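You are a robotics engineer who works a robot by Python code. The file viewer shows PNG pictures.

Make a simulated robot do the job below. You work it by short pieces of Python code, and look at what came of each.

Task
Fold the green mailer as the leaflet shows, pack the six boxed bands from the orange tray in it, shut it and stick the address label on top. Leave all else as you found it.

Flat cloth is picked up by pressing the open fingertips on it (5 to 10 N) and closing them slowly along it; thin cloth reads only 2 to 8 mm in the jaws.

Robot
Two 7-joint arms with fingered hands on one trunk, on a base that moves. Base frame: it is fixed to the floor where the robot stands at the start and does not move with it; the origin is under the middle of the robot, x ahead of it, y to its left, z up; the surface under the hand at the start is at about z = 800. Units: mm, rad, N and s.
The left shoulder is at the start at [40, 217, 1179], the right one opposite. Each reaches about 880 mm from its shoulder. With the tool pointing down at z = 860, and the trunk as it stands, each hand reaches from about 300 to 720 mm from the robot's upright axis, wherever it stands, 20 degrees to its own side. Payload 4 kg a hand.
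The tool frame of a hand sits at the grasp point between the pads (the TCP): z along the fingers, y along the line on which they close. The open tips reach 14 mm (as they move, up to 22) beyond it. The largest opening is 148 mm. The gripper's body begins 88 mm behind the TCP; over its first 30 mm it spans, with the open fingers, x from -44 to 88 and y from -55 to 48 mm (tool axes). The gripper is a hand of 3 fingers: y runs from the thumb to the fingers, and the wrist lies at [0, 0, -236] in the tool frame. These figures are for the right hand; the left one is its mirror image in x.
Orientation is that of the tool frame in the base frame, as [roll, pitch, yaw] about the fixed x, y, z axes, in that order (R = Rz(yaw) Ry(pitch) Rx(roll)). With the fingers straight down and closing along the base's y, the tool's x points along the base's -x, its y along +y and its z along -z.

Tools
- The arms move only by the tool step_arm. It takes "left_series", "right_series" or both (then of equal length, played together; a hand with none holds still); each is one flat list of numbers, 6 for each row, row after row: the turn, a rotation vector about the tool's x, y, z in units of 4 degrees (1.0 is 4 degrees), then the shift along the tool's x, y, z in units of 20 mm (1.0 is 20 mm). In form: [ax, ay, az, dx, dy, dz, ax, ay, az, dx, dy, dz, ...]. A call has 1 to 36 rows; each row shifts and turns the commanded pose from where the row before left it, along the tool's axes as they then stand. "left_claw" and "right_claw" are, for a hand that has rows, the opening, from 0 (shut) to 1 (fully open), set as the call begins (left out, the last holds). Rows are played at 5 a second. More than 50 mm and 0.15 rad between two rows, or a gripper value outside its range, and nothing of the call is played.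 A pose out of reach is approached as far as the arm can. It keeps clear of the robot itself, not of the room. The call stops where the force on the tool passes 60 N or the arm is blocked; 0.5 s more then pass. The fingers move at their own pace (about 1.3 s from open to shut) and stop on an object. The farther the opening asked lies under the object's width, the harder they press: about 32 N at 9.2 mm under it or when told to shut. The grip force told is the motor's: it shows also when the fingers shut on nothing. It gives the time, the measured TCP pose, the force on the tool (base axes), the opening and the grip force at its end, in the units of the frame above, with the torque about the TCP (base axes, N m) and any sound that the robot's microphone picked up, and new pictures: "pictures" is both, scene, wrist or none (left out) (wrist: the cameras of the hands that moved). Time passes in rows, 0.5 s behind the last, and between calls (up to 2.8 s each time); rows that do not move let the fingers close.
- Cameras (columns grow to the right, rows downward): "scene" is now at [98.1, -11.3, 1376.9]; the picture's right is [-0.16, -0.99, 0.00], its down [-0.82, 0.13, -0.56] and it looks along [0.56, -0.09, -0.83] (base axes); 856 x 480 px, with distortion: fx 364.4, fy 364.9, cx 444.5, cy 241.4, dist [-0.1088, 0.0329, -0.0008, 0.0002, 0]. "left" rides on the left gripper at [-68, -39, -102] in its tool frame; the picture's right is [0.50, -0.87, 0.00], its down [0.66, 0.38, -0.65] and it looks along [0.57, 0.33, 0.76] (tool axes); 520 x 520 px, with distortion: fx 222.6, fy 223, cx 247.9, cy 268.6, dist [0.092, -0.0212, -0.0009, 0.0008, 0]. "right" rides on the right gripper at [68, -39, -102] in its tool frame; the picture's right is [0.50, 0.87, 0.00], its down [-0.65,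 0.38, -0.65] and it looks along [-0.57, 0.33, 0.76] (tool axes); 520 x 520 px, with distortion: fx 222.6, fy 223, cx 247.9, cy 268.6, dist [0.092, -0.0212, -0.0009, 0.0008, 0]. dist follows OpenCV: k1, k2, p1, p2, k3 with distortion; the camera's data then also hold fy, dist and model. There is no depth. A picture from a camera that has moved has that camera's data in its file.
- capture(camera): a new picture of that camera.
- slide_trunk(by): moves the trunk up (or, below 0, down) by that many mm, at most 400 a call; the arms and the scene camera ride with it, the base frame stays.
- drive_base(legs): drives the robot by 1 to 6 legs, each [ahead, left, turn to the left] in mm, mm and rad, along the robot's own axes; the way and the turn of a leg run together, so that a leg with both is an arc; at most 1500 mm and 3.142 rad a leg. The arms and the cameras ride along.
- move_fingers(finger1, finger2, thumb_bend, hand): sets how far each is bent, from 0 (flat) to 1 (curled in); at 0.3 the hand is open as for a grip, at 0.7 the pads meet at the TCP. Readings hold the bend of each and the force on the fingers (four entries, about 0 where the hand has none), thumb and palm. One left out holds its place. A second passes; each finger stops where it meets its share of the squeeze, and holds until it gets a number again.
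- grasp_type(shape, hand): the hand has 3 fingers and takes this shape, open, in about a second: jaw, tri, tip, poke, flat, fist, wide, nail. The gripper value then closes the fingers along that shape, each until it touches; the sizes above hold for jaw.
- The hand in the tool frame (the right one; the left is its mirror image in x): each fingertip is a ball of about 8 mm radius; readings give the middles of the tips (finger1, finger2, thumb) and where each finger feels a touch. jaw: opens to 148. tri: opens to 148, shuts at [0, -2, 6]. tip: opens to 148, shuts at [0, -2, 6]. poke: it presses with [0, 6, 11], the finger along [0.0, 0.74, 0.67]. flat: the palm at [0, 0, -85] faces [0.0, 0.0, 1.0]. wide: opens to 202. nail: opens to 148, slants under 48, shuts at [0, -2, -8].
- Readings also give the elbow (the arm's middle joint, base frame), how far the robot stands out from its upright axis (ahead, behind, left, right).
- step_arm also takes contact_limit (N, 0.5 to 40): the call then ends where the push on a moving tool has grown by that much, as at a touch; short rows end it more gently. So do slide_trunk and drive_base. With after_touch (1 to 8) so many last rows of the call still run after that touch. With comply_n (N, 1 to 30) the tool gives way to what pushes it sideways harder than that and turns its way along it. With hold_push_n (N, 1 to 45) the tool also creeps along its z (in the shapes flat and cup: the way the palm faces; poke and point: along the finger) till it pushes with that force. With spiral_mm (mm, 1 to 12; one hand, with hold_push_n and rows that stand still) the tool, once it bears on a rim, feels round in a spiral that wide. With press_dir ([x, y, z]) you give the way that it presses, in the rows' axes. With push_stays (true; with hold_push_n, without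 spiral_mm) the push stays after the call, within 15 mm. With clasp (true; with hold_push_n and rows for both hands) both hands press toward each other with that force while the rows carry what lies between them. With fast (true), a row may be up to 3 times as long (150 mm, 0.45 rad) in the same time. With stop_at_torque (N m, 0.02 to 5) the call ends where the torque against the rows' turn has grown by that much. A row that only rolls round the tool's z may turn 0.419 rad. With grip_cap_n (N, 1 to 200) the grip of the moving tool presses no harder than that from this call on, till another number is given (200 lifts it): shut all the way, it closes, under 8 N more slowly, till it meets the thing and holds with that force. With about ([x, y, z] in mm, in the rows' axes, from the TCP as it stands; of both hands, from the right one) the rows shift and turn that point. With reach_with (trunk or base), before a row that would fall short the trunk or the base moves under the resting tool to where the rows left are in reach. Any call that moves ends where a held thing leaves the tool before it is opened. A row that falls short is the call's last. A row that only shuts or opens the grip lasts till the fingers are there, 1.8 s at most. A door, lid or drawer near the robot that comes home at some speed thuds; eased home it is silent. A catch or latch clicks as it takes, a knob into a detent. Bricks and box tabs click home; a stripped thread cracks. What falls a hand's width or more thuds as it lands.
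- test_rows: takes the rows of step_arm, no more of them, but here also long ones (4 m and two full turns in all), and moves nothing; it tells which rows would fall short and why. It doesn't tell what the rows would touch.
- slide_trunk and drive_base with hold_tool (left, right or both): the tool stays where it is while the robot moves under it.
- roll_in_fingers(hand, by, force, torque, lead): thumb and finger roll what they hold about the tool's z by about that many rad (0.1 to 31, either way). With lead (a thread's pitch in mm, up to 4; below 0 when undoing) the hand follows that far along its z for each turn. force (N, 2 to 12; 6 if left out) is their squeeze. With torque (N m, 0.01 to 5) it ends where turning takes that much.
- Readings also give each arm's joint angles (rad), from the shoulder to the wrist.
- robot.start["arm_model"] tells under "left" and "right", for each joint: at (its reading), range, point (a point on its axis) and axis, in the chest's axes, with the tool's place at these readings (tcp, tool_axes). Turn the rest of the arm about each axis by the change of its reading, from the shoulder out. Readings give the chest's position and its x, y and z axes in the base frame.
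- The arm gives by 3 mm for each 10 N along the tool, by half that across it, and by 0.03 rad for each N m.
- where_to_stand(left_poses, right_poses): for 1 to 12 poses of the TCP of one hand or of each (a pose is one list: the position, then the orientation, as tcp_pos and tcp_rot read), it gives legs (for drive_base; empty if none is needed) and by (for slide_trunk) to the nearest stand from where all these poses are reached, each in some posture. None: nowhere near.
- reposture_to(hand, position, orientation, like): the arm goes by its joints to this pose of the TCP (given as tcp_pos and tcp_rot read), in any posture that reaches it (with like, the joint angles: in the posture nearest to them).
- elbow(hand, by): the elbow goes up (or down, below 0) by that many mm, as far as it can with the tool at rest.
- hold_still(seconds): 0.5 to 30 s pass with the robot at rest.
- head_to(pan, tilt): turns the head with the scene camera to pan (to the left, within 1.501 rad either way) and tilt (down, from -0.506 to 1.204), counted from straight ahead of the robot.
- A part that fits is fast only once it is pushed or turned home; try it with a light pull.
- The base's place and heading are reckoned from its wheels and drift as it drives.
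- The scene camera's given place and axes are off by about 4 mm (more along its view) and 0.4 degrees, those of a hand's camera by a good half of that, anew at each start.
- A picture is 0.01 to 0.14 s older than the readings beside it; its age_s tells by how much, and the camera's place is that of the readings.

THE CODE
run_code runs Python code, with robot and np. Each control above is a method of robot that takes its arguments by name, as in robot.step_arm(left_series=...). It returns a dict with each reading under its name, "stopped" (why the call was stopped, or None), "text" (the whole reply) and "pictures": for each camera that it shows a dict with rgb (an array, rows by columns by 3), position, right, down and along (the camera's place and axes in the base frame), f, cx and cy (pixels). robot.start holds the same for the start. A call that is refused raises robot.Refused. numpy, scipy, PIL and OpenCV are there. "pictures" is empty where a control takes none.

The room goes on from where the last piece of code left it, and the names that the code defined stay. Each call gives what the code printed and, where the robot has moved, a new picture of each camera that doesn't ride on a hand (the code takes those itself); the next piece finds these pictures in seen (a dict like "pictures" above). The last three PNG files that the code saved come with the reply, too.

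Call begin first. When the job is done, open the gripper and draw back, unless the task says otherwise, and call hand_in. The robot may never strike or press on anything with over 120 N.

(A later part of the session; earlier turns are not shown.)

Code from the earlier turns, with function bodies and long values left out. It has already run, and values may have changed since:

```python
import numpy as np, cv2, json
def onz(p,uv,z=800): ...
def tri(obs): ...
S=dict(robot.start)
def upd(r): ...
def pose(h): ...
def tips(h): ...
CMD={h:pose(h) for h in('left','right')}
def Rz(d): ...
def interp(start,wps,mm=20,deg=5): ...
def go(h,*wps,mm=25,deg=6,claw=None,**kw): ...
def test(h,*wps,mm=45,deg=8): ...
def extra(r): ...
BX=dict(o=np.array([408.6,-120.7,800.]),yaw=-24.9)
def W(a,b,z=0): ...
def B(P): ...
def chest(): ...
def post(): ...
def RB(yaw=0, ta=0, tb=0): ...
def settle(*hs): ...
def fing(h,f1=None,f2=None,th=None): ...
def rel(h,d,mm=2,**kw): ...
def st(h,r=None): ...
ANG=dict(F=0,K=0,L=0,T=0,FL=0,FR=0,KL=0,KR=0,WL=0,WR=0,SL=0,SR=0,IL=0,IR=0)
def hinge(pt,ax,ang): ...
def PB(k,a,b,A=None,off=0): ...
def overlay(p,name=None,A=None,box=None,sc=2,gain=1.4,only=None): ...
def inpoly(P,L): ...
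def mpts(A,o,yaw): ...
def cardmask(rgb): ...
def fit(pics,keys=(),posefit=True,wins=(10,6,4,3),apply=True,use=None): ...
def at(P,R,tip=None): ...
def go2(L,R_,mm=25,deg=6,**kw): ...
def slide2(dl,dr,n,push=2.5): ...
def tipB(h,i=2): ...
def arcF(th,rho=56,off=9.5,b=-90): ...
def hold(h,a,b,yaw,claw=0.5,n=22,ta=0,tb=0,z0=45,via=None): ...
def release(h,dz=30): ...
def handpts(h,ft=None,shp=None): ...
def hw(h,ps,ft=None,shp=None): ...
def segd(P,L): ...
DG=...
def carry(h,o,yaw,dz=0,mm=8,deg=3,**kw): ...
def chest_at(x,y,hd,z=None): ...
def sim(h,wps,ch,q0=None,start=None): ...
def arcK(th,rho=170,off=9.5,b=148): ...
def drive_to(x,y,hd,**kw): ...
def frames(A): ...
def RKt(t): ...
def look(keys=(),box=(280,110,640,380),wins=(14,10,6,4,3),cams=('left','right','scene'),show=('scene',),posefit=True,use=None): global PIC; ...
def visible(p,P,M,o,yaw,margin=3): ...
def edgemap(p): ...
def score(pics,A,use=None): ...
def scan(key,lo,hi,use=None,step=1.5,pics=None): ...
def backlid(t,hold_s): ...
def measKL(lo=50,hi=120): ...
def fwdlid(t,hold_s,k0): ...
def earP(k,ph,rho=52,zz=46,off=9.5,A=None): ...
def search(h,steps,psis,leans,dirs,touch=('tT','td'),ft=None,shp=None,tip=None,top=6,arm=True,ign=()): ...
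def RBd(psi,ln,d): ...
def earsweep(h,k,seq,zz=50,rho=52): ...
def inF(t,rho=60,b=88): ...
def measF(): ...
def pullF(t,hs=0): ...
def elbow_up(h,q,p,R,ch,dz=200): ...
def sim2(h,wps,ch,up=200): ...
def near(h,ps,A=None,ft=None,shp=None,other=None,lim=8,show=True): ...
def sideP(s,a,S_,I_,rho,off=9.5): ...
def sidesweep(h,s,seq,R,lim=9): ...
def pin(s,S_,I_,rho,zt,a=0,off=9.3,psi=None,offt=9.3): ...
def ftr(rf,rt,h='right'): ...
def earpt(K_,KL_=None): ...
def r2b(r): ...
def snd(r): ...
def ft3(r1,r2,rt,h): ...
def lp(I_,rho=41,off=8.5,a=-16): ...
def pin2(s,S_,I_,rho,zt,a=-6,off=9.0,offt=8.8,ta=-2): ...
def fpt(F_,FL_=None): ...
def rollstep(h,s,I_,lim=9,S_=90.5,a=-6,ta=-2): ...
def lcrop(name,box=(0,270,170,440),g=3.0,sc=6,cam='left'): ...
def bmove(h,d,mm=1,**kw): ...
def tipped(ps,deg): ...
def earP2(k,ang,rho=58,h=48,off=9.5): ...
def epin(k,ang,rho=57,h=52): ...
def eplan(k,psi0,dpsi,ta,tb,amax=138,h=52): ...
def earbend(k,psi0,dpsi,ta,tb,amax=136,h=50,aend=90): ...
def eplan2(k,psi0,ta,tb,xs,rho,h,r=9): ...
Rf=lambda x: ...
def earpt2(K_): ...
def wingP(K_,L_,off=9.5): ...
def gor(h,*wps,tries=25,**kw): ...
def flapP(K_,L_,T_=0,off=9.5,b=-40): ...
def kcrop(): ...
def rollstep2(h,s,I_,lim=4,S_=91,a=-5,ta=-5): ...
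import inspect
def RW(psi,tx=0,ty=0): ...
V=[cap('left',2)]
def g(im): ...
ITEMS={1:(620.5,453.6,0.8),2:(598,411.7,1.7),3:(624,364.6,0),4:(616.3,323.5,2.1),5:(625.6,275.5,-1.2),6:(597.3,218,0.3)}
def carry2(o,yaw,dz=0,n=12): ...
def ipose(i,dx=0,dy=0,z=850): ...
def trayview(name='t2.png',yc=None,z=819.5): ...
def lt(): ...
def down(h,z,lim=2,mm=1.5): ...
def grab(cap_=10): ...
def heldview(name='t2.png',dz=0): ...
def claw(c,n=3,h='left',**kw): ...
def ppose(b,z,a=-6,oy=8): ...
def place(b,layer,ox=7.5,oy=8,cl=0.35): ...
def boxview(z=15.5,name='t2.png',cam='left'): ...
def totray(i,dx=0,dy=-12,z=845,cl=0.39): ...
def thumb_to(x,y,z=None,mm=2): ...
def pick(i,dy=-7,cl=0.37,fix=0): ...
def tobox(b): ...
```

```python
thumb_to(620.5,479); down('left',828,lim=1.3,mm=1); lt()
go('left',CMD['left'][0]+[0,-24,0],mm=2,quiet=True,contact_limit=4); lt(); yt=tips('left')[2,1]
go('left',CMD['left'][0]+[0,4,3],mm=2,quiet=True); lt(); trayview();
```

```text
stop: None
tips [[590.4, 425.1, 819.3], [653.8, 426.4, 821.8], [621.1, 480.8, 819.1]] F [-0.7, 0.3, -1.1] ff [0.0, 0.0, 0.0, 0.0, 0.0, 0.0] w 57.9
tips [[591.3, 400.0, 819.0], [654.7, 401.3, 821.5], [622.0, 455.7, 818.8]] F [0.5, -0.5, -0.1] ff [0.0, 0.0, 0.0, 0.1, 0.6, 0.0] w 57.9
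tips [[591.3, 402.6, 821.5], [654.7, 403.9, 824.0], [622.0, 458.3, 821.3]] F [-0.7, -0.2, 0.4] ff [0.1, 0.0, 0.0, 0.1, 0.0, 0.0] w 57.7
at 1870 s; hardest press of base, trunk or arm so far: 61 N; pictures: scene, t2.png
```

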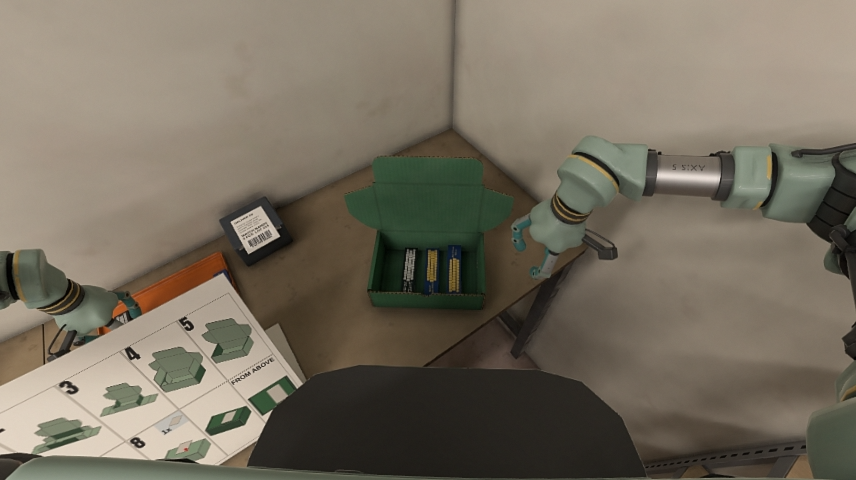

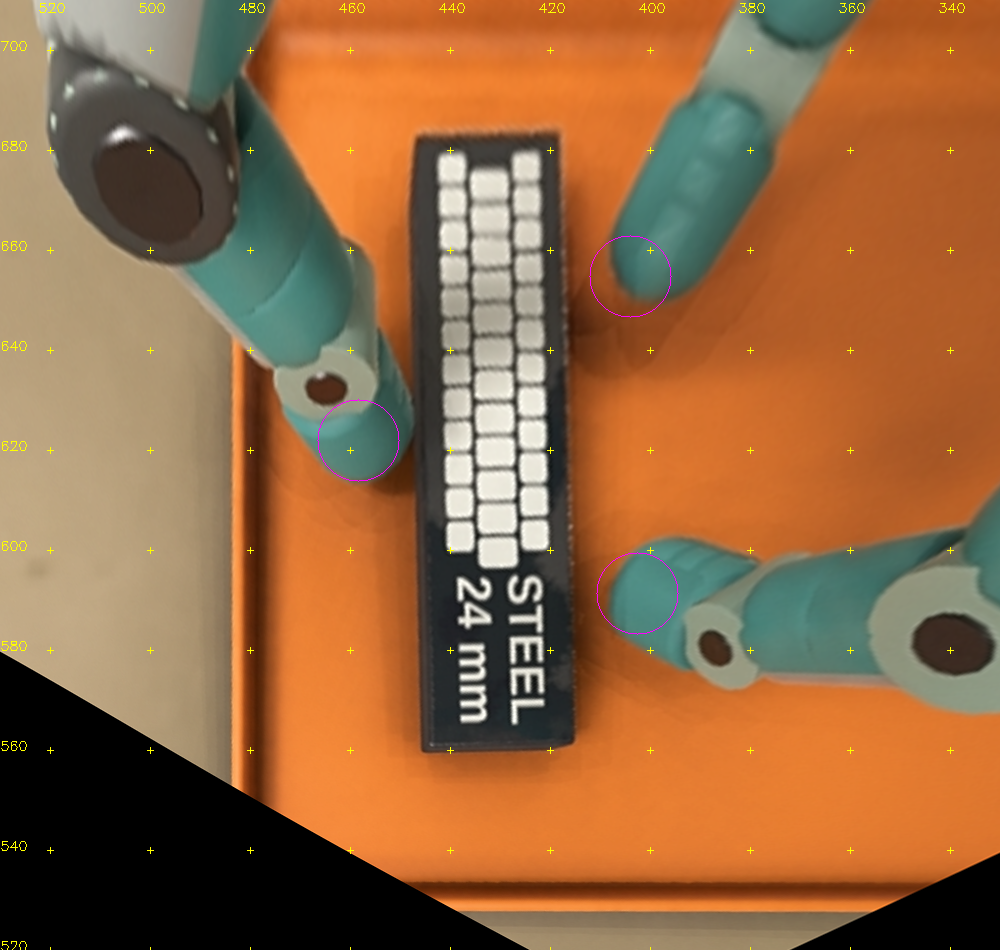

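```python
ITEMS[1]=(621.5,431.2,1.4); pick(1,dy=-7)
```

```text
>> stopped in row 11 (left hand): the force on the tool changed by as much as was asked; the commanded pose now lies on the row's line, as far along as the tool got
stop: stopped in row 11 (left hand): the force on the tool changed by as much as was asked; the commanded pose now lies on the row's line, as far along as the tool got
tips [[585.9, 405.7, 812.6], [647.8, 405.9, 814.7], [615.5, 459.1, 813.1]] F [0.5, 0.3, 0.3] ff [0.4, 0.0, 0.1, 0.1, 0.0, 0.1] w 54.8
tips [[601.3, 411.4, 814.0], [633.3, 412.6, 816.8], [615.9, 453.6, 813.4]] F [-0.6, -0.8, 0.0] ff [4.7, 3.0, 0.0, 0.1, 7.2, 0.0] w 37.6
[[-15.2, 11.1, 5.1], [16.9, 10.6, 3.4], [0.3, -30.8, 6.1]]
tips [[600.9, 411.9, 855.0], [634.6, 414.1, 857.1], [616.1, 454.9, 854.2]] F [-0.2, 0.6, -0.7] ff [4.9, 3.0, 0.1, 0.0, 7.8, 0.0] w 38.1
at 1879 s; hardest press of base, trunk or arm so far: 61 N; pictures: scene, h.png
```

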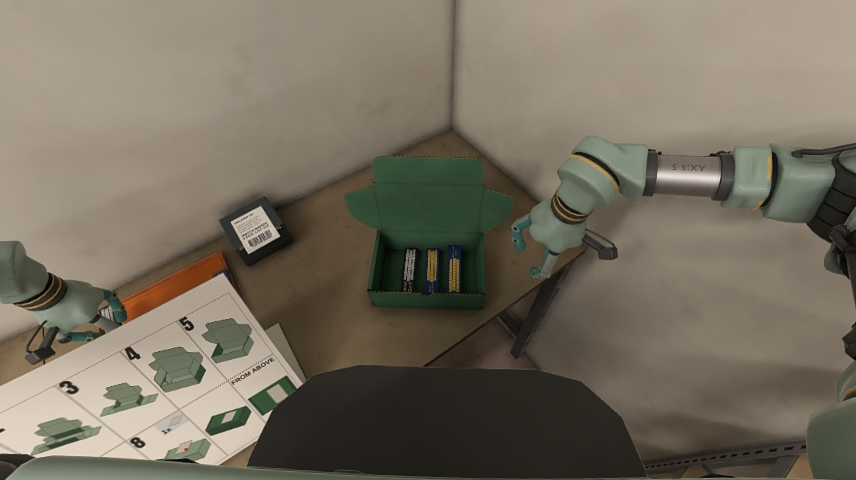

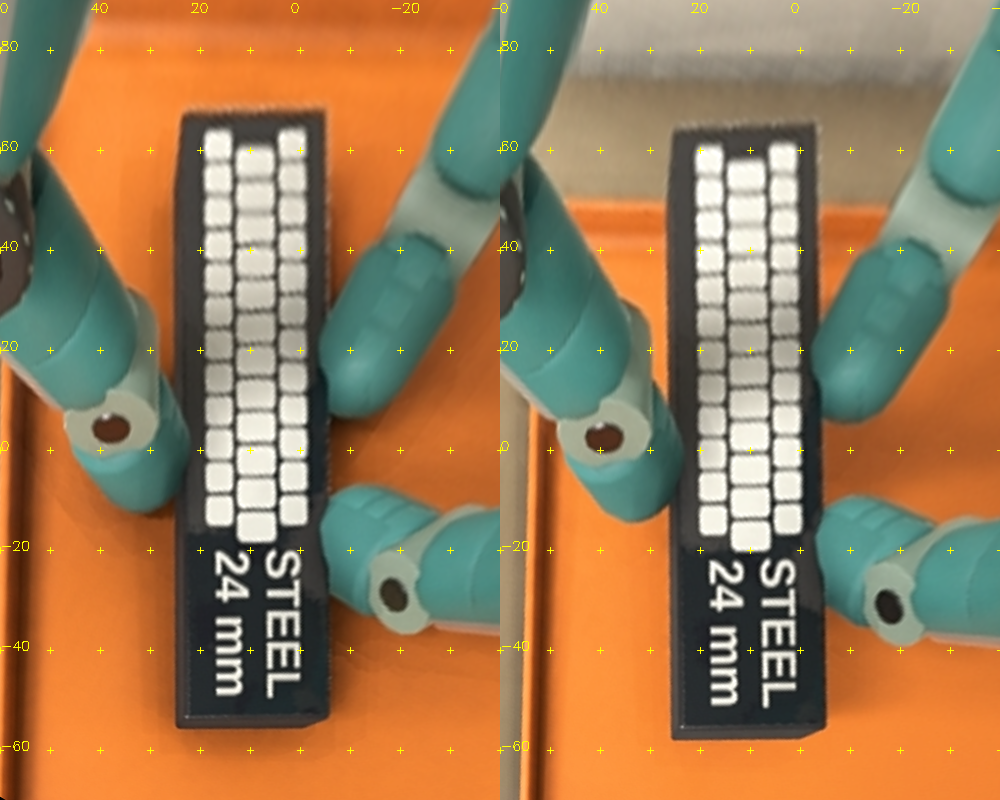

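```python
tobox(-6); place(-6,1,ox=6,oy=8.5); boxview(31,'b.png')
u=lambda x,y:(np.array([x,y])+.5)/1.8-.5
print(onz(V[1],u(517,300)),onz(V[4],u(742,145)),onz(V[1],u(643,124)))
print(DG.min(0),DG.max(0))
ft=[[-32,18.5,6],[32,18.5,6],[0,-37,6]]
near('left',ipose(6,-7.5,-6,826),ft=ft,lim=40)
print(tri([(V[1],u(704,198)),(V[2],u(872,327))]),tri([(V[1],u(535,397)),(V[2],u(709,493))]),tri([(V[1],u(728,96)),(V[2],u(893,254))]))
```

```text
clear: {'lleaf': (36, 26)}
l t=1890.7 p=[ 360.3 -176.9  915.1] err=[2.7 0.7 0.1] 0.5deg F=[-0.6, 0.6, -1.3] ff=[4.8, 3.0, 0.0, 0.0, 7.8, 0.1] w=38.1 elb=[425.5, 95.5, 1201.5]
  >> stopped in row 9 (left hand): the force on the tool changed by as much as was asked; the commanded pose now lies on the row's line, as far along as the tool got
stop: stopped in row 9 (left hand): the force on the tool changed by as much as was asked; the commanded pose now lies on the row's line, as far along as the tool got
z [  2.3 -13.3  33.4] [[-13.0, -24.3, 27.5], [20.7, -22.7, 29.8], [2.8, 18.4, 27.2]]
tips [[334.9, -181.1, 826.1], [382.5, -216.3, 828.3], [391.1, -158.7, 827.3]] F [1.0, 1.2, -0.1] ff [0.4, 0.0, 0.0, 0.0, 0.1, 0.0] w 52.6
[[645.21219152 154.24642596 800.        ]] [[645.53355456 156.05959013 800.        ]] [[751.36732365 160.01236598 800.        ]]
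[610.  44. 810.] [760. 158. 877.]
{'2p-disp': 2, '2m-disp': 7, '1T-table': 11, 'tT-table': 12, '2T-table': 13, '1d-table': 16, 'td-table': 17, '2d-table': 18, '2d-disp': 20, '2T-disp': 25, '1m-table': 30, 'tm-table': 31, '2m-table': 32}
(array([728.0217461 , 134.05042697, 867.90870707]), [array([ 0., -0.]), array([-0.,  0.])]) (array([612.03094307, 130.2187372 , 872.09414692]), [array([ 0.7, -0.6]), array([-0.7,  0.6])]) (array([753.82731699, 157.3088254 , 865.42423229]), [array([ 0.2, -0.2]), array([-0.2,  0.1])])
at 1902 s; hardest press of base, trunk or arm so far: 61 N; pictures: scene, b.png
```

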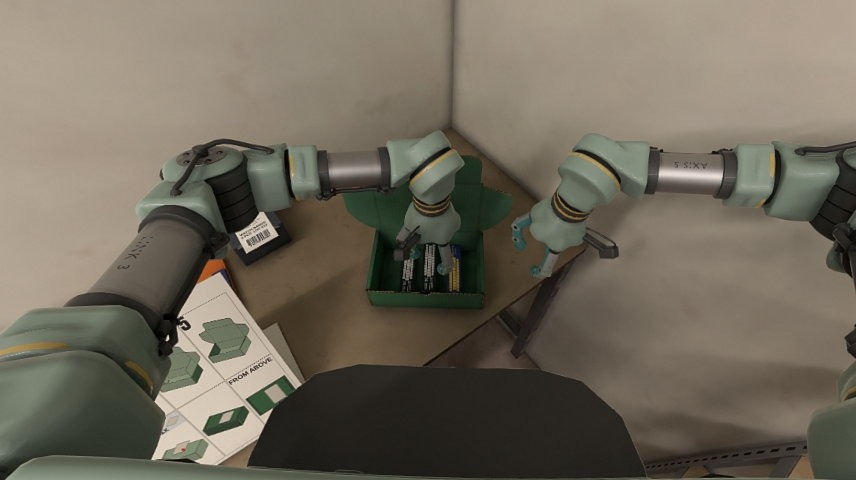

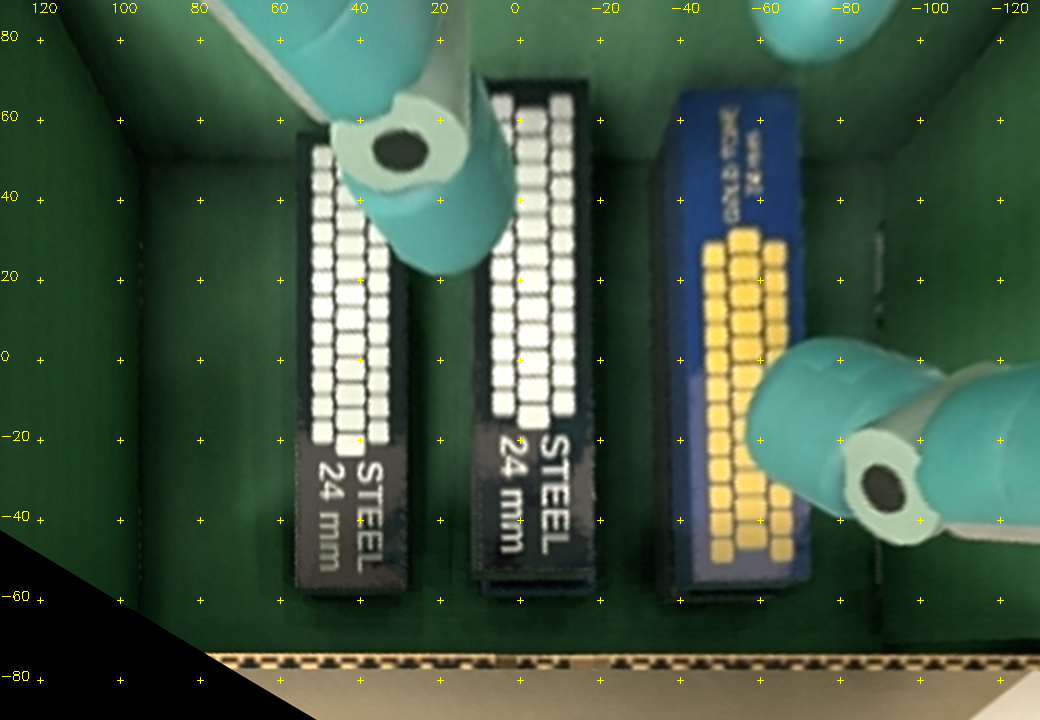

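```python
totray(6,-2,-7,850,cl=0.38); P,R=ipose(6,-2,-7,835); e=P-pose('left')[0]; go('left',CMD['left'][0]+e,mm=3,quiet=True,contact_limit=2); lt(); trayview();
```

```text
clear: {'lleaf': (37, 12)}
l t=1907.9 p=[595.4 207.3 915.1] err=[ 0.4 -1.7  0.1] 0.4deg F=[-0.1, -0.4, 0.3] ff=[0.0, 0.0, 0.0, 0.0, 0.1, 0.0] w=55.9 elb=[425.6, 421.4, 1241.3]
elbow [429.3, 406.4, 1215.2]
tips [[564.8, 187.6, 826.5], [627.8, 187.9, 827.8], [595.9, 242.1, 827.5]] F [-0.4, -0.6, -0.7] ff [0.1, 0.1, 0.1, 0.1, 0.0, 0.0] w 55.9
at 1911 s; hardest press of base, trunk or arm so far: 61 N; pictures: scene, t2.png
```

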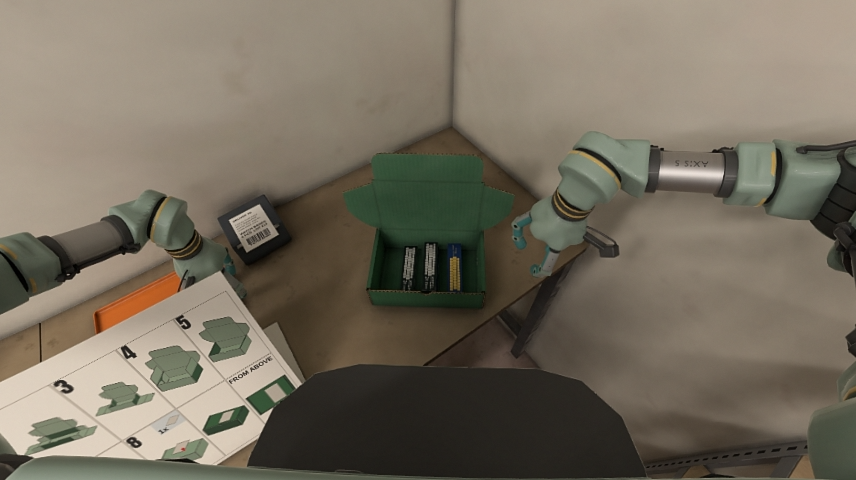

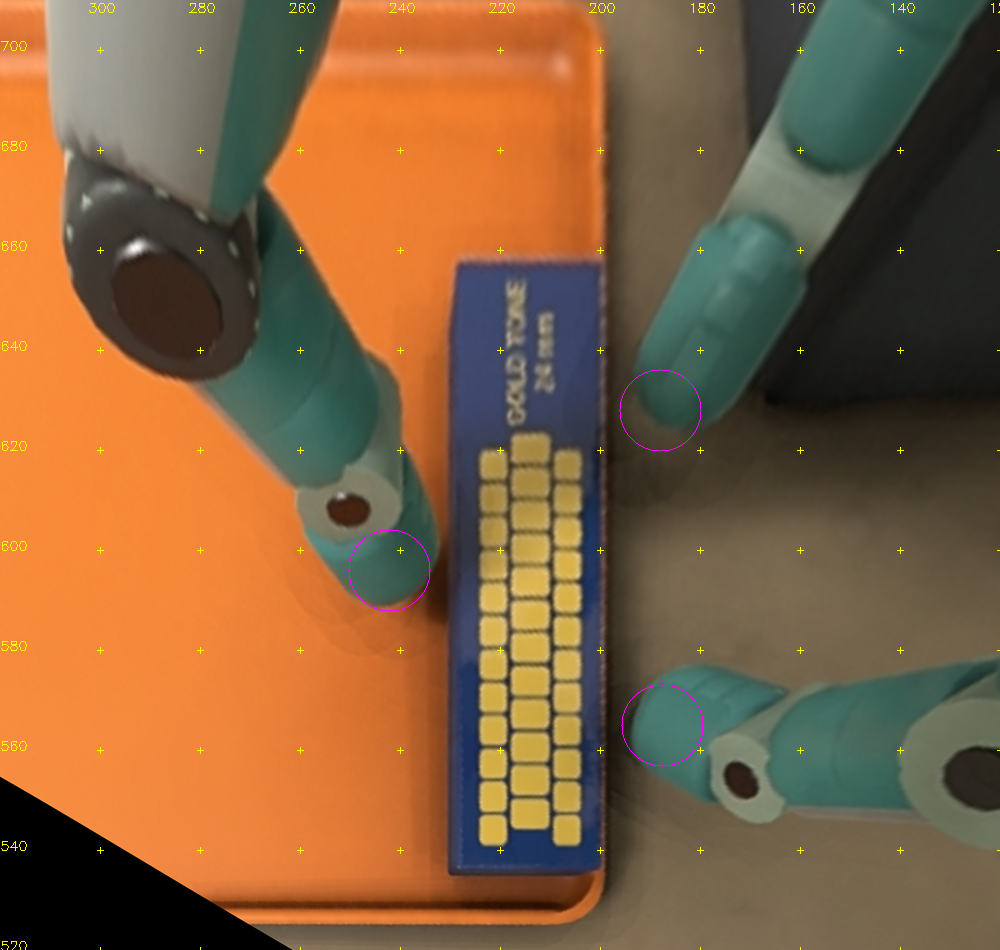

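```python
go('left',CMD['left'][0]+[0,2,-4],mm=1,quiet=True,contact_limit=1.5); lt()
go('left',CMD['left'][0]+[0,34,0],mm=2,quiet=True,contact_limit=3); lt()
go('left',CMD['left'][0]+[0,-3,3],mm=2,quiet=True); lt(); trayview();
```

```text
tips [[563.5, 191.6, 823.1], [626.5, 191.9, 824.4], [594.6, 246.1, 824.1]] F [0.3, -0.2, 0.6] ff [0.0, 0.0, 0.0, 0.1, 0.0, 0.1] w 55.9
tips [[565.1, 225.7, 822.1], [628.1, 226.0, 823.4], [596.2, 280.2, 823.1]] F [0.2, -0.6, 0.4] ff [0.2, 0.2, 0.1, 0.0, 0.1, 0.1] w 56.7
tips [[565.4, 222.0, 826.3], [628.4, 222.3, 827.6], [596.5, 276.5, 827.3]] F [-0.8, 0.0, 0.4] ff [0.1, 0.1, 0.0, 0.1, 0.0, 0.0] w 56.7
at 1917 s; hardest press of base, trunk or arm so far: 61 N; pictures: scene, t2.png
```

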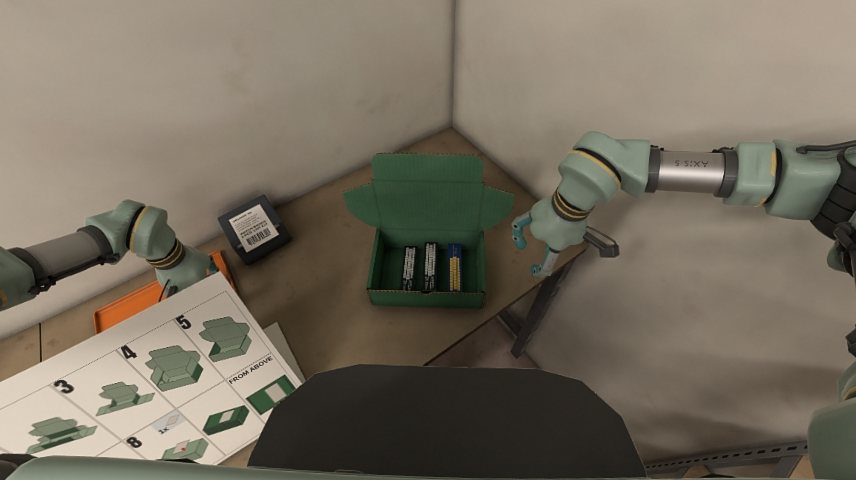

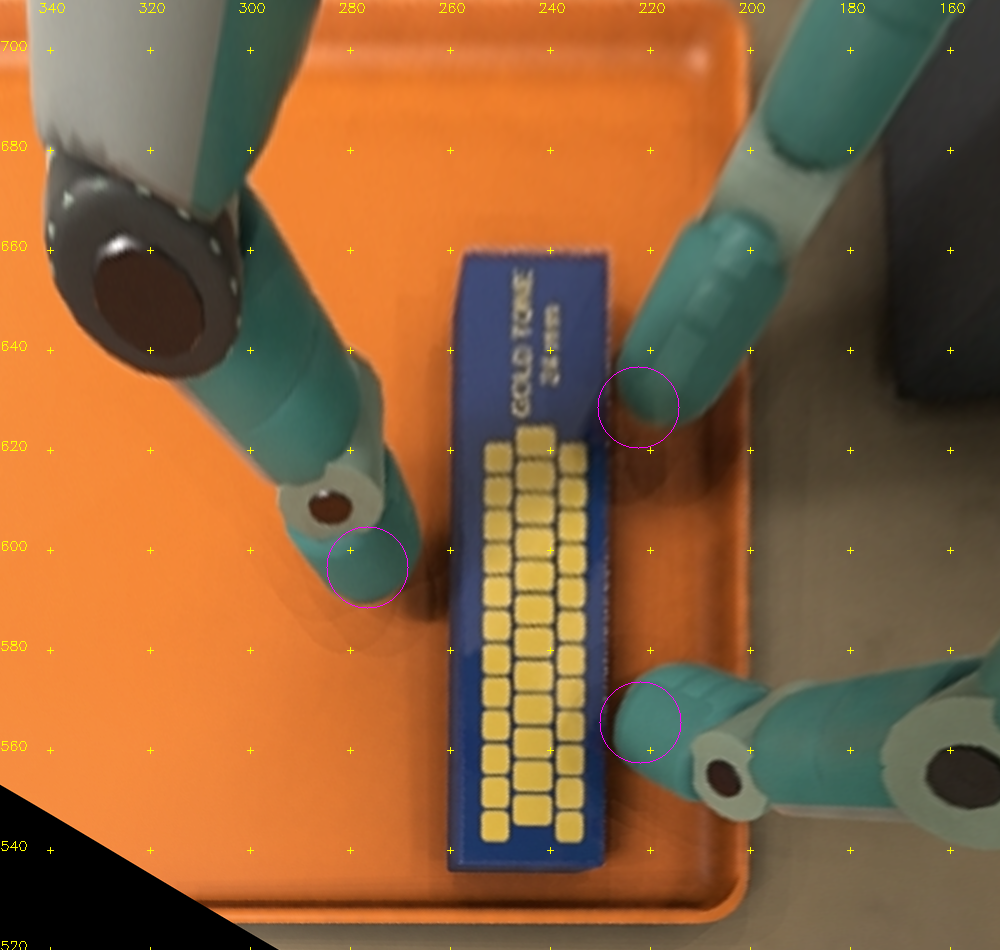

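```python
ITEMS[6]=(598,244,-0.3); pick(6,dy=-7)
```

```text
>> stopped in row 11 (left hand): the force on the tool changed by as much as was asked; the commanded pose now lies on the row's line, as far along as the tool got
stop: stopped in row 11 (left hand): the force on the tool changed by as much as was asked; the commanded pose now lies on the row's line, as far along as the tool got
tips [[560.9, 218.4, 814.0], [621.1, 217.7, 815.1], [591.2, 270.1, 814.2]] F [0.8, -0.3, 0.3] ff [0.1, 0.1, 0.1, 0.1, 0.0, 0.0] w 55.1
tips [[573.0, 225.7, 817.4], [606.2, 225.4, 816.3], [592.1, 266.6, 815.3]] F [0.1, -0.3, -0.4] ff [2.7, 5.7, 0.1, 0.1, 8.5, 0.0] w 36.7
[[-18.6, 11.7, 3.5], [14.5, 11.8, 5.5], [0.1, -29.3, 6.2]]
tips [[572.1, 226.3, 855.9], [607.8, 225.8, 855.5], [590.8, 267.5, 854.8]] F [0.3, 0.1, -0.1] ff [3.1, 6.2, 0.1, 0.0, 9.3, 0.1] w 36.8
at 1927 s; hardest press of base, trunk or arm so far: 61 N; pictures: scene, h.png
```

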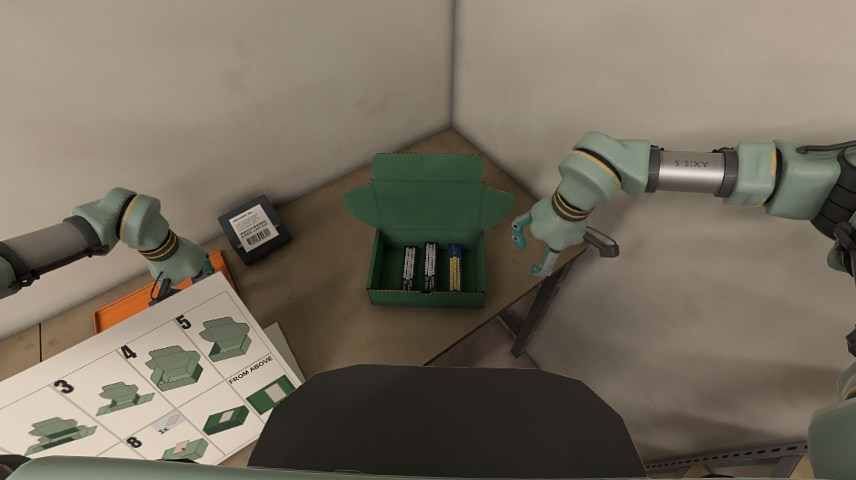

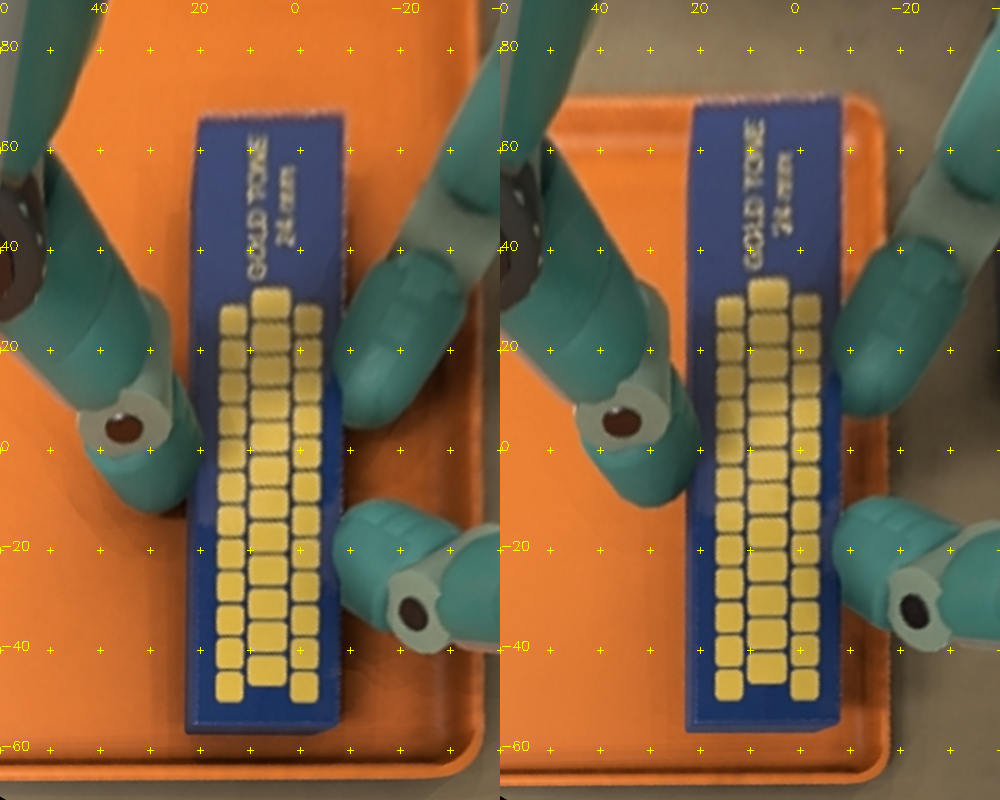

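```python
r=upd(robot.elbow(hand='left',by=35)); extra(r); post()
tobox(45); place(45,1,ox=7,oy=6.5); boxview(31,'b.png'); post()
```

```text
left [591.2, 237.0, 860.1] elb [429.9, 416.5, 1253.7] [1.332, 1.19, -1.934, 1.501, -1.969, 1.127, 2.278]
right [224.9, -316.0, 949.3] elb [-50.8, -444.7, 1266.0] [1.473, 0.698, -1.834, 1.908, -2.211, 1.363, 2.025]
[522.0, 276.0, 613.0, 498.0] [-470.0, 36.0] [-52.9, 102.9, -0.654]
  clear: {'lleaf': (36, 15)}
l t=1934.6 p=[ 387.8 -138.   915.4] err=[-1.  -0.8  0.4] 0.4deg F=[0.5, 0.1, -0.2] ff=[2.7, 6.2, 0.0, 0.0, 8.9, 0.0] w=36.1 elb=[451.2, 118.6, 1255.3]
  >> stopped in row 8 (left hand): the force on the tool changed by as much as was asked; the commanded pose now lies on the row's line, as far along as the tool got
stop: stopped in row 8 (left hand): the force on the tool changed by as much as was asked; the commanded pose now lies on the row's line, as far along as the tool got
z [-0.1 39.8 34. ] [[-18.3, 29.5, 29.2], [14.9, 29.2, 28.8], [0.3, 70.8, 28.4]]
tips [[367.0, -138.1, 825.4], [412.5, -173.7, 829.4], [421.1, -115.2, 828.0]] F [1.1, -0.2, -0.3] ff [0.3, 0.0, 0.0, 0.0, 0.0, 0.0] w 52.7
left [388.9, -135.4, 918.0] elb [448.6, 125.7, 1253.3] [1.452, 0.375, -1.894, 1.639, -2.171, 1.433, 2.482]
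right [225.1, -316.5, 948.8] elb [-49.4, -442.7, 1268.3] [1.466, 0.698, -1.829, 1.908, -2.22, 1.365, 2.025]
[562.0, 276.0, 395.0, 500.0] [-473.0, 33.0] [-52.9, 102.9, -0.654]
at 1947 s; hardest press of base, trunk or arm so far: 61 N; pictures: scene, b.png
```

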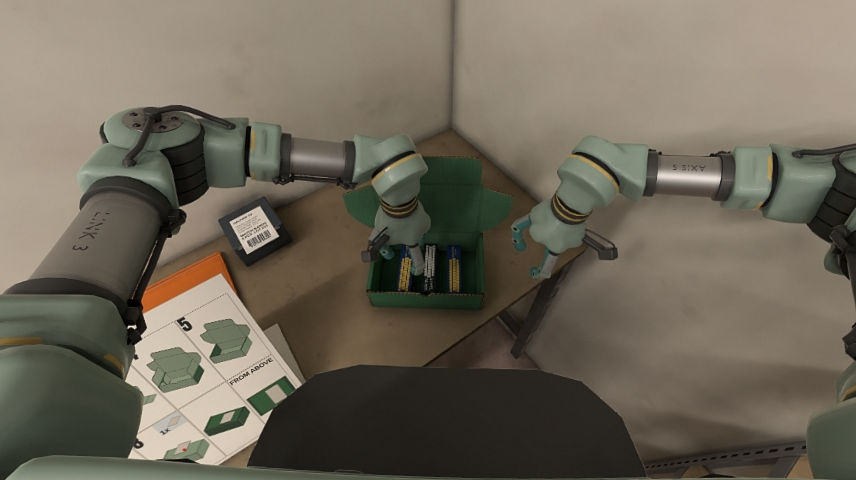

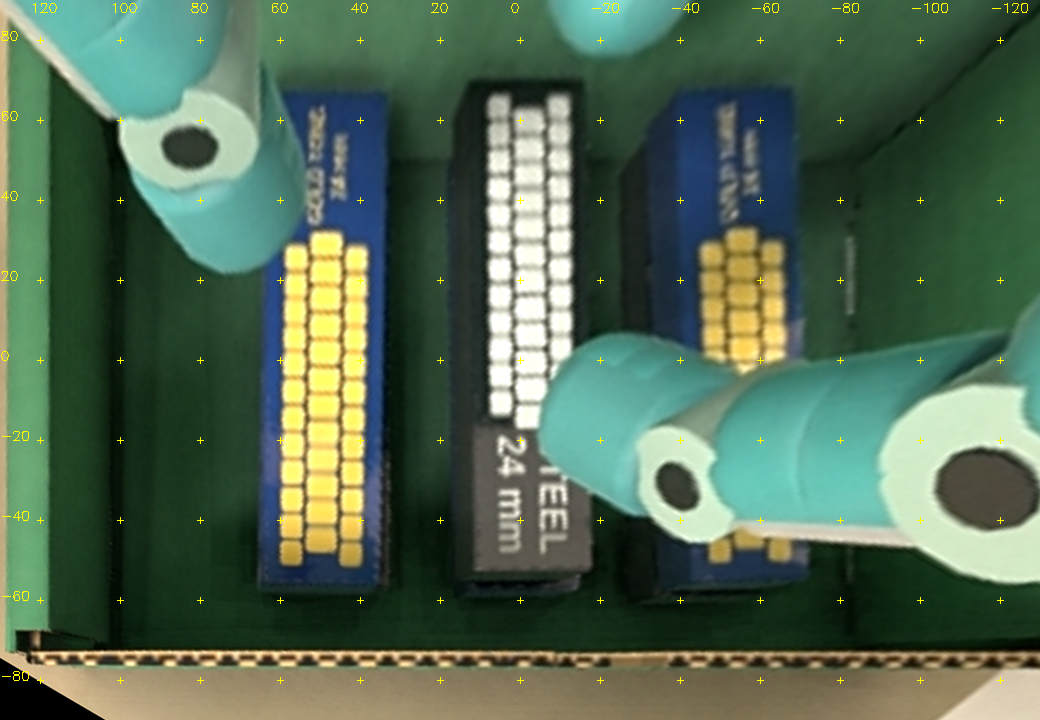

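```python
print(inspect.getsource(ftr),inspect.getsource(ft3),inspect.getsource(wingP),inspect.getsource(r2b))
go('left',(W(-30,110,150),RB(170,-4,0)),(W(-20,235,185),RB(130,-4,0)),mm=18,grip_cap_n=200)
fing('left',0.69,0.27,0.69); fing('left',0.69,0.27,0.69); settle('left')
look(keys=None,show=())
fit(list(PIC.values()),keys=[],wins=(6,4,3),use=['F','SL','SR','base','K'])
fit(list(PIC.values()),keys=['L','T','WL','WR'],wins=(6,4,3),posefit=False,use=['L','T','WL','WR'])
for c in ('left','scene'): overlay(PIC[c],c+'_o.png',**(dict(box=(280,110,640,380),sc=3.3) if c=='scene' else dict(sc=1.8)))
```

```text
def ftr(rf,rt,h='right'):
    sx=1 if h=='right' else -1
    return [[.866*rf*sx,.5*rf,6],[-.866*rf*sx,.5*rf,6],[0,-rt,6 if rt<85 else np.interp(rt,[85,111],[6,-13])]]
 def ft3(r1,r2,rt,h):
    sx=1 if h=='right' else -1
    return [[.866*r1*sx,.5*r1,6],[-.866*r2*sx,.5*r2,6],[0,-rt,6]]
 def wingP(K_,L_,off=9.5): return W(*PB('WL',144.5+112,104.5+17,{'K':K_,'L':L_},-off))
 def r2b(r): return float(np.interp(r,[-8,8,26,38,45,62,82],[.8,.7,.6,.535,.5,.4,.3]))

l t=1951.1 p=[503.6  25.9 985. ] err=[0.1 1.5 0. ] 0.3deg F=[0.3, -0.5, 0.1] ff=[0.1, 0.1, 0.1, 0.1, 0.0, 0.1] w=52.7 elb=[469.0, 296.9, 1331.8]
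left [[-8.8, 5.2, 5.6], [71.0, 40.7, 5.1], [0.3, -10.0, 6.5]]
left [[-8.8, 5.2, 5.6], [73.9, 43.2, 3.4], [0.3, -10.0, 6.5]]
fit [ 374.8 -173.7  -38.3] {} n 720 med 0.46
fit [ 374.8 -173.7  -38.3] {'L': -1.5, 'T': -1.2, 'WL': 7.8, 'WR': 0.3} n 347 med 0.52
at 1954 s; hardest press of base, trunk or arm so far: 61 N; pictures: scene, left_o.png, scene_o.png
```

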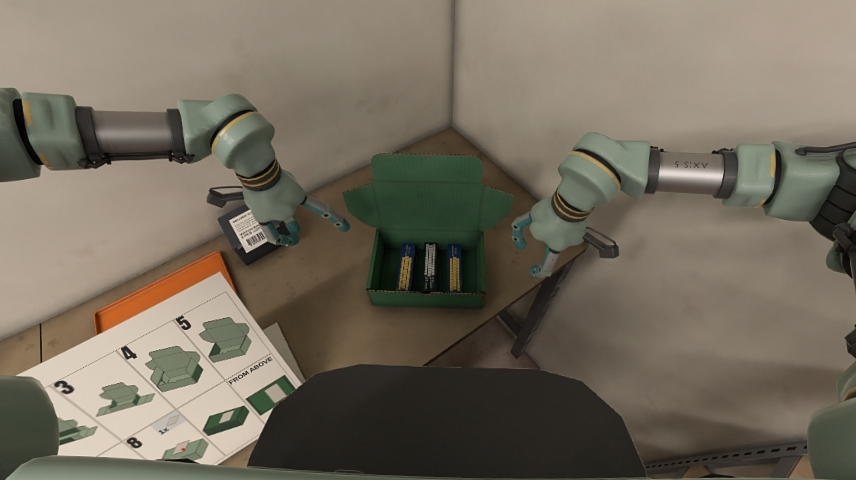

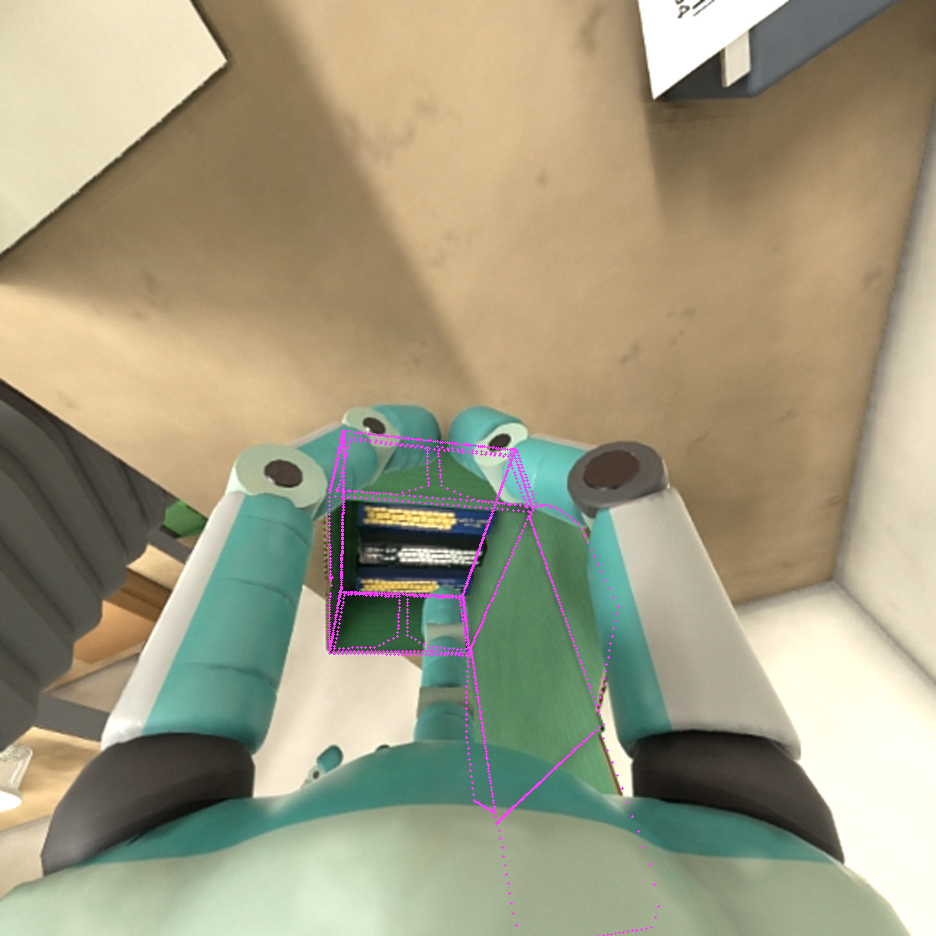

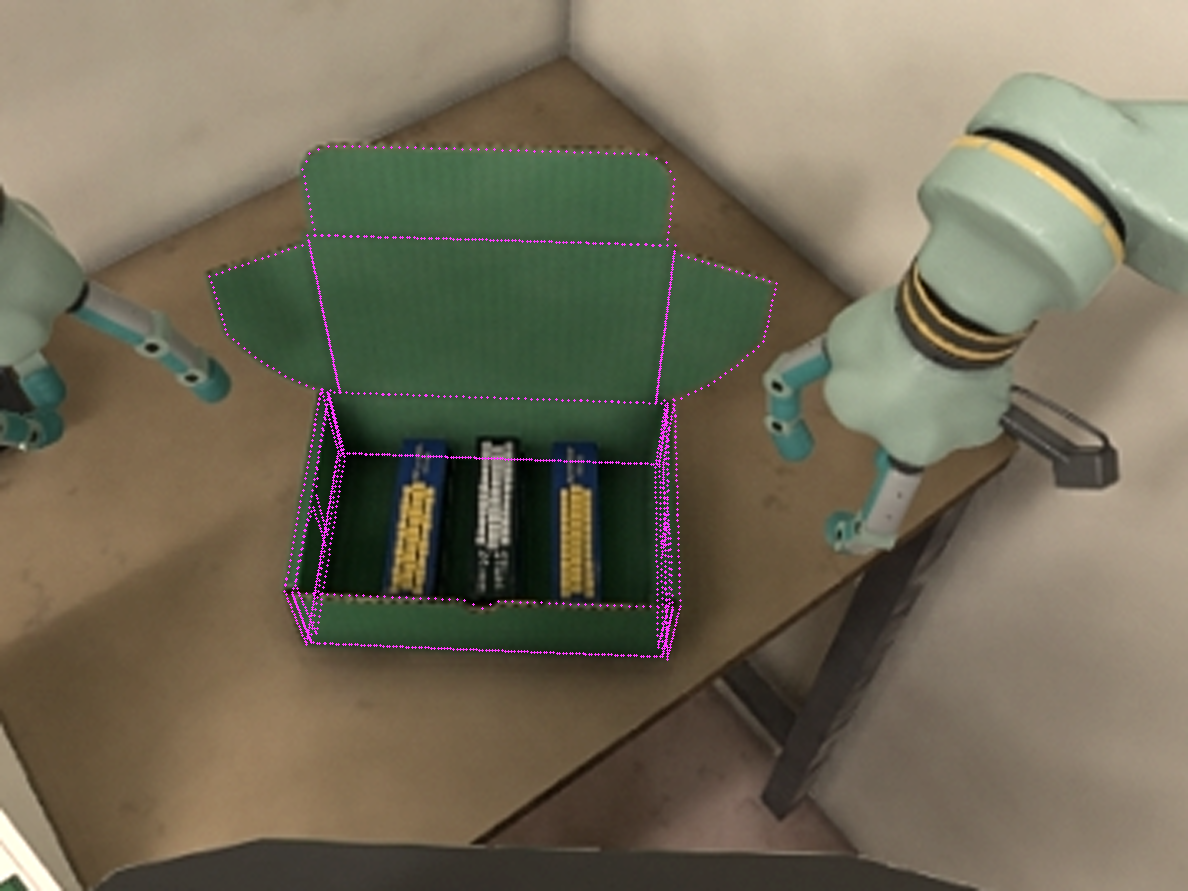

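```python
def T2(h): return np.array(S[h+'_fingertips'][1],float)
def supp(s,dz=0,b=60):   # hand that pinches the flap, for wing on side s (+1 left, -1 right)
    R=RB(30 if s>0 else 150,-4,-15*s); P=W(*PB('T',287+10,b*s))+Rz(BX['yaw'])@[3,0,0]
    p,R=at(P,R,[0,0,6]); return (p-R[:,2]*dz,R)
def wpush(s,Wd,w=50,r=95,off=9.3,psi=105,tb=0):
    h='left' if s>0 else 'right'; k='WL' if s>0 else 'WR'
    R=RB(psi if s>0 else 180-psi,-3,tb*s)
    return at(W(*PB(k,144.5+r,s*(104.5+w),{k:Wd},-off)),R,T2(h))
wr=[(W(-30,-170,330),RB(30,-6,-10)),(W(40,0,330),RB(30,-6,-12)),supp(1,85),supp(1)]
print(sim('right',wr,chest())[0])
for ps in interp(CMD['right'],wr,40,10): near('right',ps,show=False) and near('right',ps)
oth=hw('right',supp(1),ft=ftr(12,12))
for Wd in(0,30,60,90,105,120): print(Wd,end=' '); near('left',wpush(1,Wd),A={'WL':Wd},other=oth)
wl=[(W(60,290,180),RB(105,-3,0)),wpush(1,7,w=95,off=25),wpush(1,7,off=20)]+[wpush(1,x) for x in(10,30,60,90,120)]
print(sim('left',wl,chest())[0])
for ps in interp(CMD['left'],wl[:3],20,10): near('left',ps,show=False) and near('left',ps)
print(near('right',supp(1),A={'WL':120},ft=ftr(12,12)))
```

```text
{'rwall': (34, 1), 'ik': (50, 18)}
{'tT-T': 3, 'td-T': 3, '2T-T': 4}
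{'2d-T': 5, '2T-T': 5, 'tT-T': 6, 'td-T': 6, '2m-T': 6, 'tm-T': 7}
{'2T-T': 8}
0 {'2T-WL': 0, '2m-WL': 0, '2d-WL': 0}
30 {'2T-WL': 0, '2d-WL': 1, '2m-WL': 3}
60 {'2T-WL': 0, '2d-WL': 2, '2m-WL': 5}
90 {'2T-WL': 0, '2d-WL': 1, '2m-WL': 5}
105 {'2T-WL': 0, '2d-WL': 1, '2m-WL': 5}
120 {'2T-WL': 0, '2d-WL': 1, '2m-WL': 4}
{'bwall': (49, 5), 'ik': (47, 7)}
{'2T-T': -1, 'tT-T': 0, '1T-T': 0, '2d-T': 0, 'td-T': 1, '2m-T': 1, 'tm-T': 2, 'tT-L': 3, '1T-L': 3, '1d-T': 3, 'td-L': 6, 'tp-T': 6, '2T-L': 7, '2p-T': 7}
{'td-L': 6, '2T-L': 7, 'tT-L': 3, '1T-L': 3, 'tT-T': 0, '1T-T': 0, '2d-T': 0, '2T-T': -1, 'tm-T': 2, '2p-T': 7, 'td-T': 1, '1d-T': 3, '2m-T': 1, 'tp-T': 6}
at 1954 s; hardest press of base, trunk or arm so far: 61 N; pictures: none, as the robot has not moved
```

```python
gor('right',*wr[:3],claw=0.42,mm=25); 
r=gor('right',wr[3],mm=5,contact_limit=2.5); print(B(tips('right')).round(1))
claw(0,7,'right',grip_cap_n=16); print(B(tips('right')).round(1),S['right_finger forces'],S['right_ft_force'])
def wpush(s,Wd,w=53,r=98,off=9.3,psi=None,tb=0):
    h='left' if s>0 else 'right'; k='WL' if s>0 else 'WR'
    psi=np.interp(Wd,[10,60],[95,110]) if psi is None else psi
    R=RB(psi if s>0 else 180-psi,-3,tb*s)
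    return at(W(*PB(k,144.5+r,s*(104.5+w),{k:Wd},-off)),R,T2(h))
wl=[(W(40,285,180),RB(100,-3,0)),wpush(1,7,w=80,off=14),wpush(1,7,off=17)]
for ps in interp(CMD['left'],wl,20,10): near('left',ps,show=False) and near('left',ps)
print(sim('left',wl,chest())[0]); test('left',*wl)
```

```text
clear: {'rrwall': (34, 1)}
r t=1959.0 p=[ 458.2 -195.7 1112.5] err=[ 2.4 -4.5  0.4] 0.4deg F=[1.3, -0.2, 0.0] ff=[0.0, 0.1, 0.0, 0.1, 0.0, 0.0] w=62.3 elb=[132.8, -313.8, 1339.5]
r t=1963.0 p=[ 474.9 -180.5 1030.2] err=[ 0.8 -2.9 -0. ] 0.4deg F=[-0.5, 0.2, 0.9] ff=[0.0, 0.0, 0.0, 0.0, 0.1, 0.1] w=62.3 elb=[149.3, -295.7, 1285.5]
[[ 44.2  58.2 221.7]
 [102.8  89.4 234.3]
 [102.5  25.1 216.7]]
[[ 74.1  57.4 222.7]
 [ 87.7  60.2 226.8]
 [ 87.8  49.5 224.2]] [15.1, 13.6, 0.0, 0.0, 11.3, 0.0] [-0.5, 0.7, -1.4]
{'bwall': (50, 6), 'ik': (50, 7)}
TEST 7 every row is in reach
left fingertips at the last pose, as now bent (base frame): [[618.0, -54.0, 969.0], [541.0, -102.0, 969.0], [626.0, -69.0, 970.0]]
at 1967 s; hardest press of base, trunk or arm so far: 61 N; pictures: scene
```

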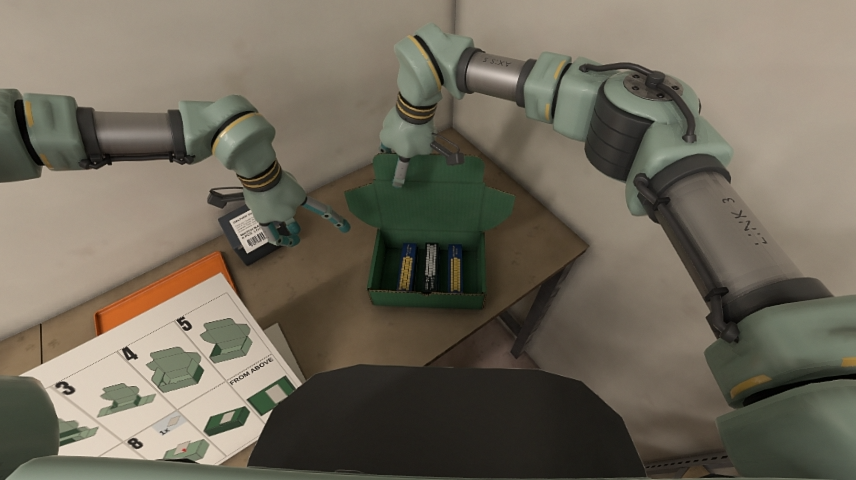

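```python
ANG['L']=-3.2; ANG['T']=0
def FB(h): return (np.array(S[h+'_ft_force'])@Rz(BX['yaw'])).round(1)
wl=[(W(40,285,180),RB(100,-3,0)),wpush(1,7,w=80,off=14),wpush(1,7,off=17)]
gor('left',*wl,mm=12)
for Wd in (10,20,30,45,60):
    gor('left',wpush(1,Wd),mm=4,quiet=True); print(Wd,B(tips('left'))[1].round(1),FB('left'),S['left_finger forces'][1],FB('right'))
ANG['WL']=60; look(keys=None,show=('scene','right'))
```

```text
l t=1971.4 p=[619.2 -66.3 975.3] err=[-0.9 -0.4  0.7] 0.4deg F=[-0.5, 0.1, 0.8] ff=[0.0, 0.0, 0.0, 0.1, 0.0, 0.1] w=2.8 elb=[466.9, 169.9, 1307.4]
10 [ 79.3 156.7 169. ] [ 1.6  1.2 -0.2] 0.8 [-1.  -0.4  0.1]
20 [ 69.7 159.8 172.1] [ 0.8  0.9 -0.7] 1.7 [-1.2 -0.3 -0.2]
30 [ 53.6 154.9 174.2] [ 1.4  2.  -0.2] 2.6 [-2.5 -1.3  0.4]
45 [ 62.6 138.7 175.7] [ 2.5  1.3 -0.7] 2.0 [-1.4 -1.1 -1. ]
60 [ 25.3 144.5 168. ] [-0.5  0.4 -0.2] 0.1 [-1.  -0.5 -0.9]
at 1979 s; hardest press of base, trunk or arm so far: 61 N; pictures: scene, scene_o.png, right_o.png
```

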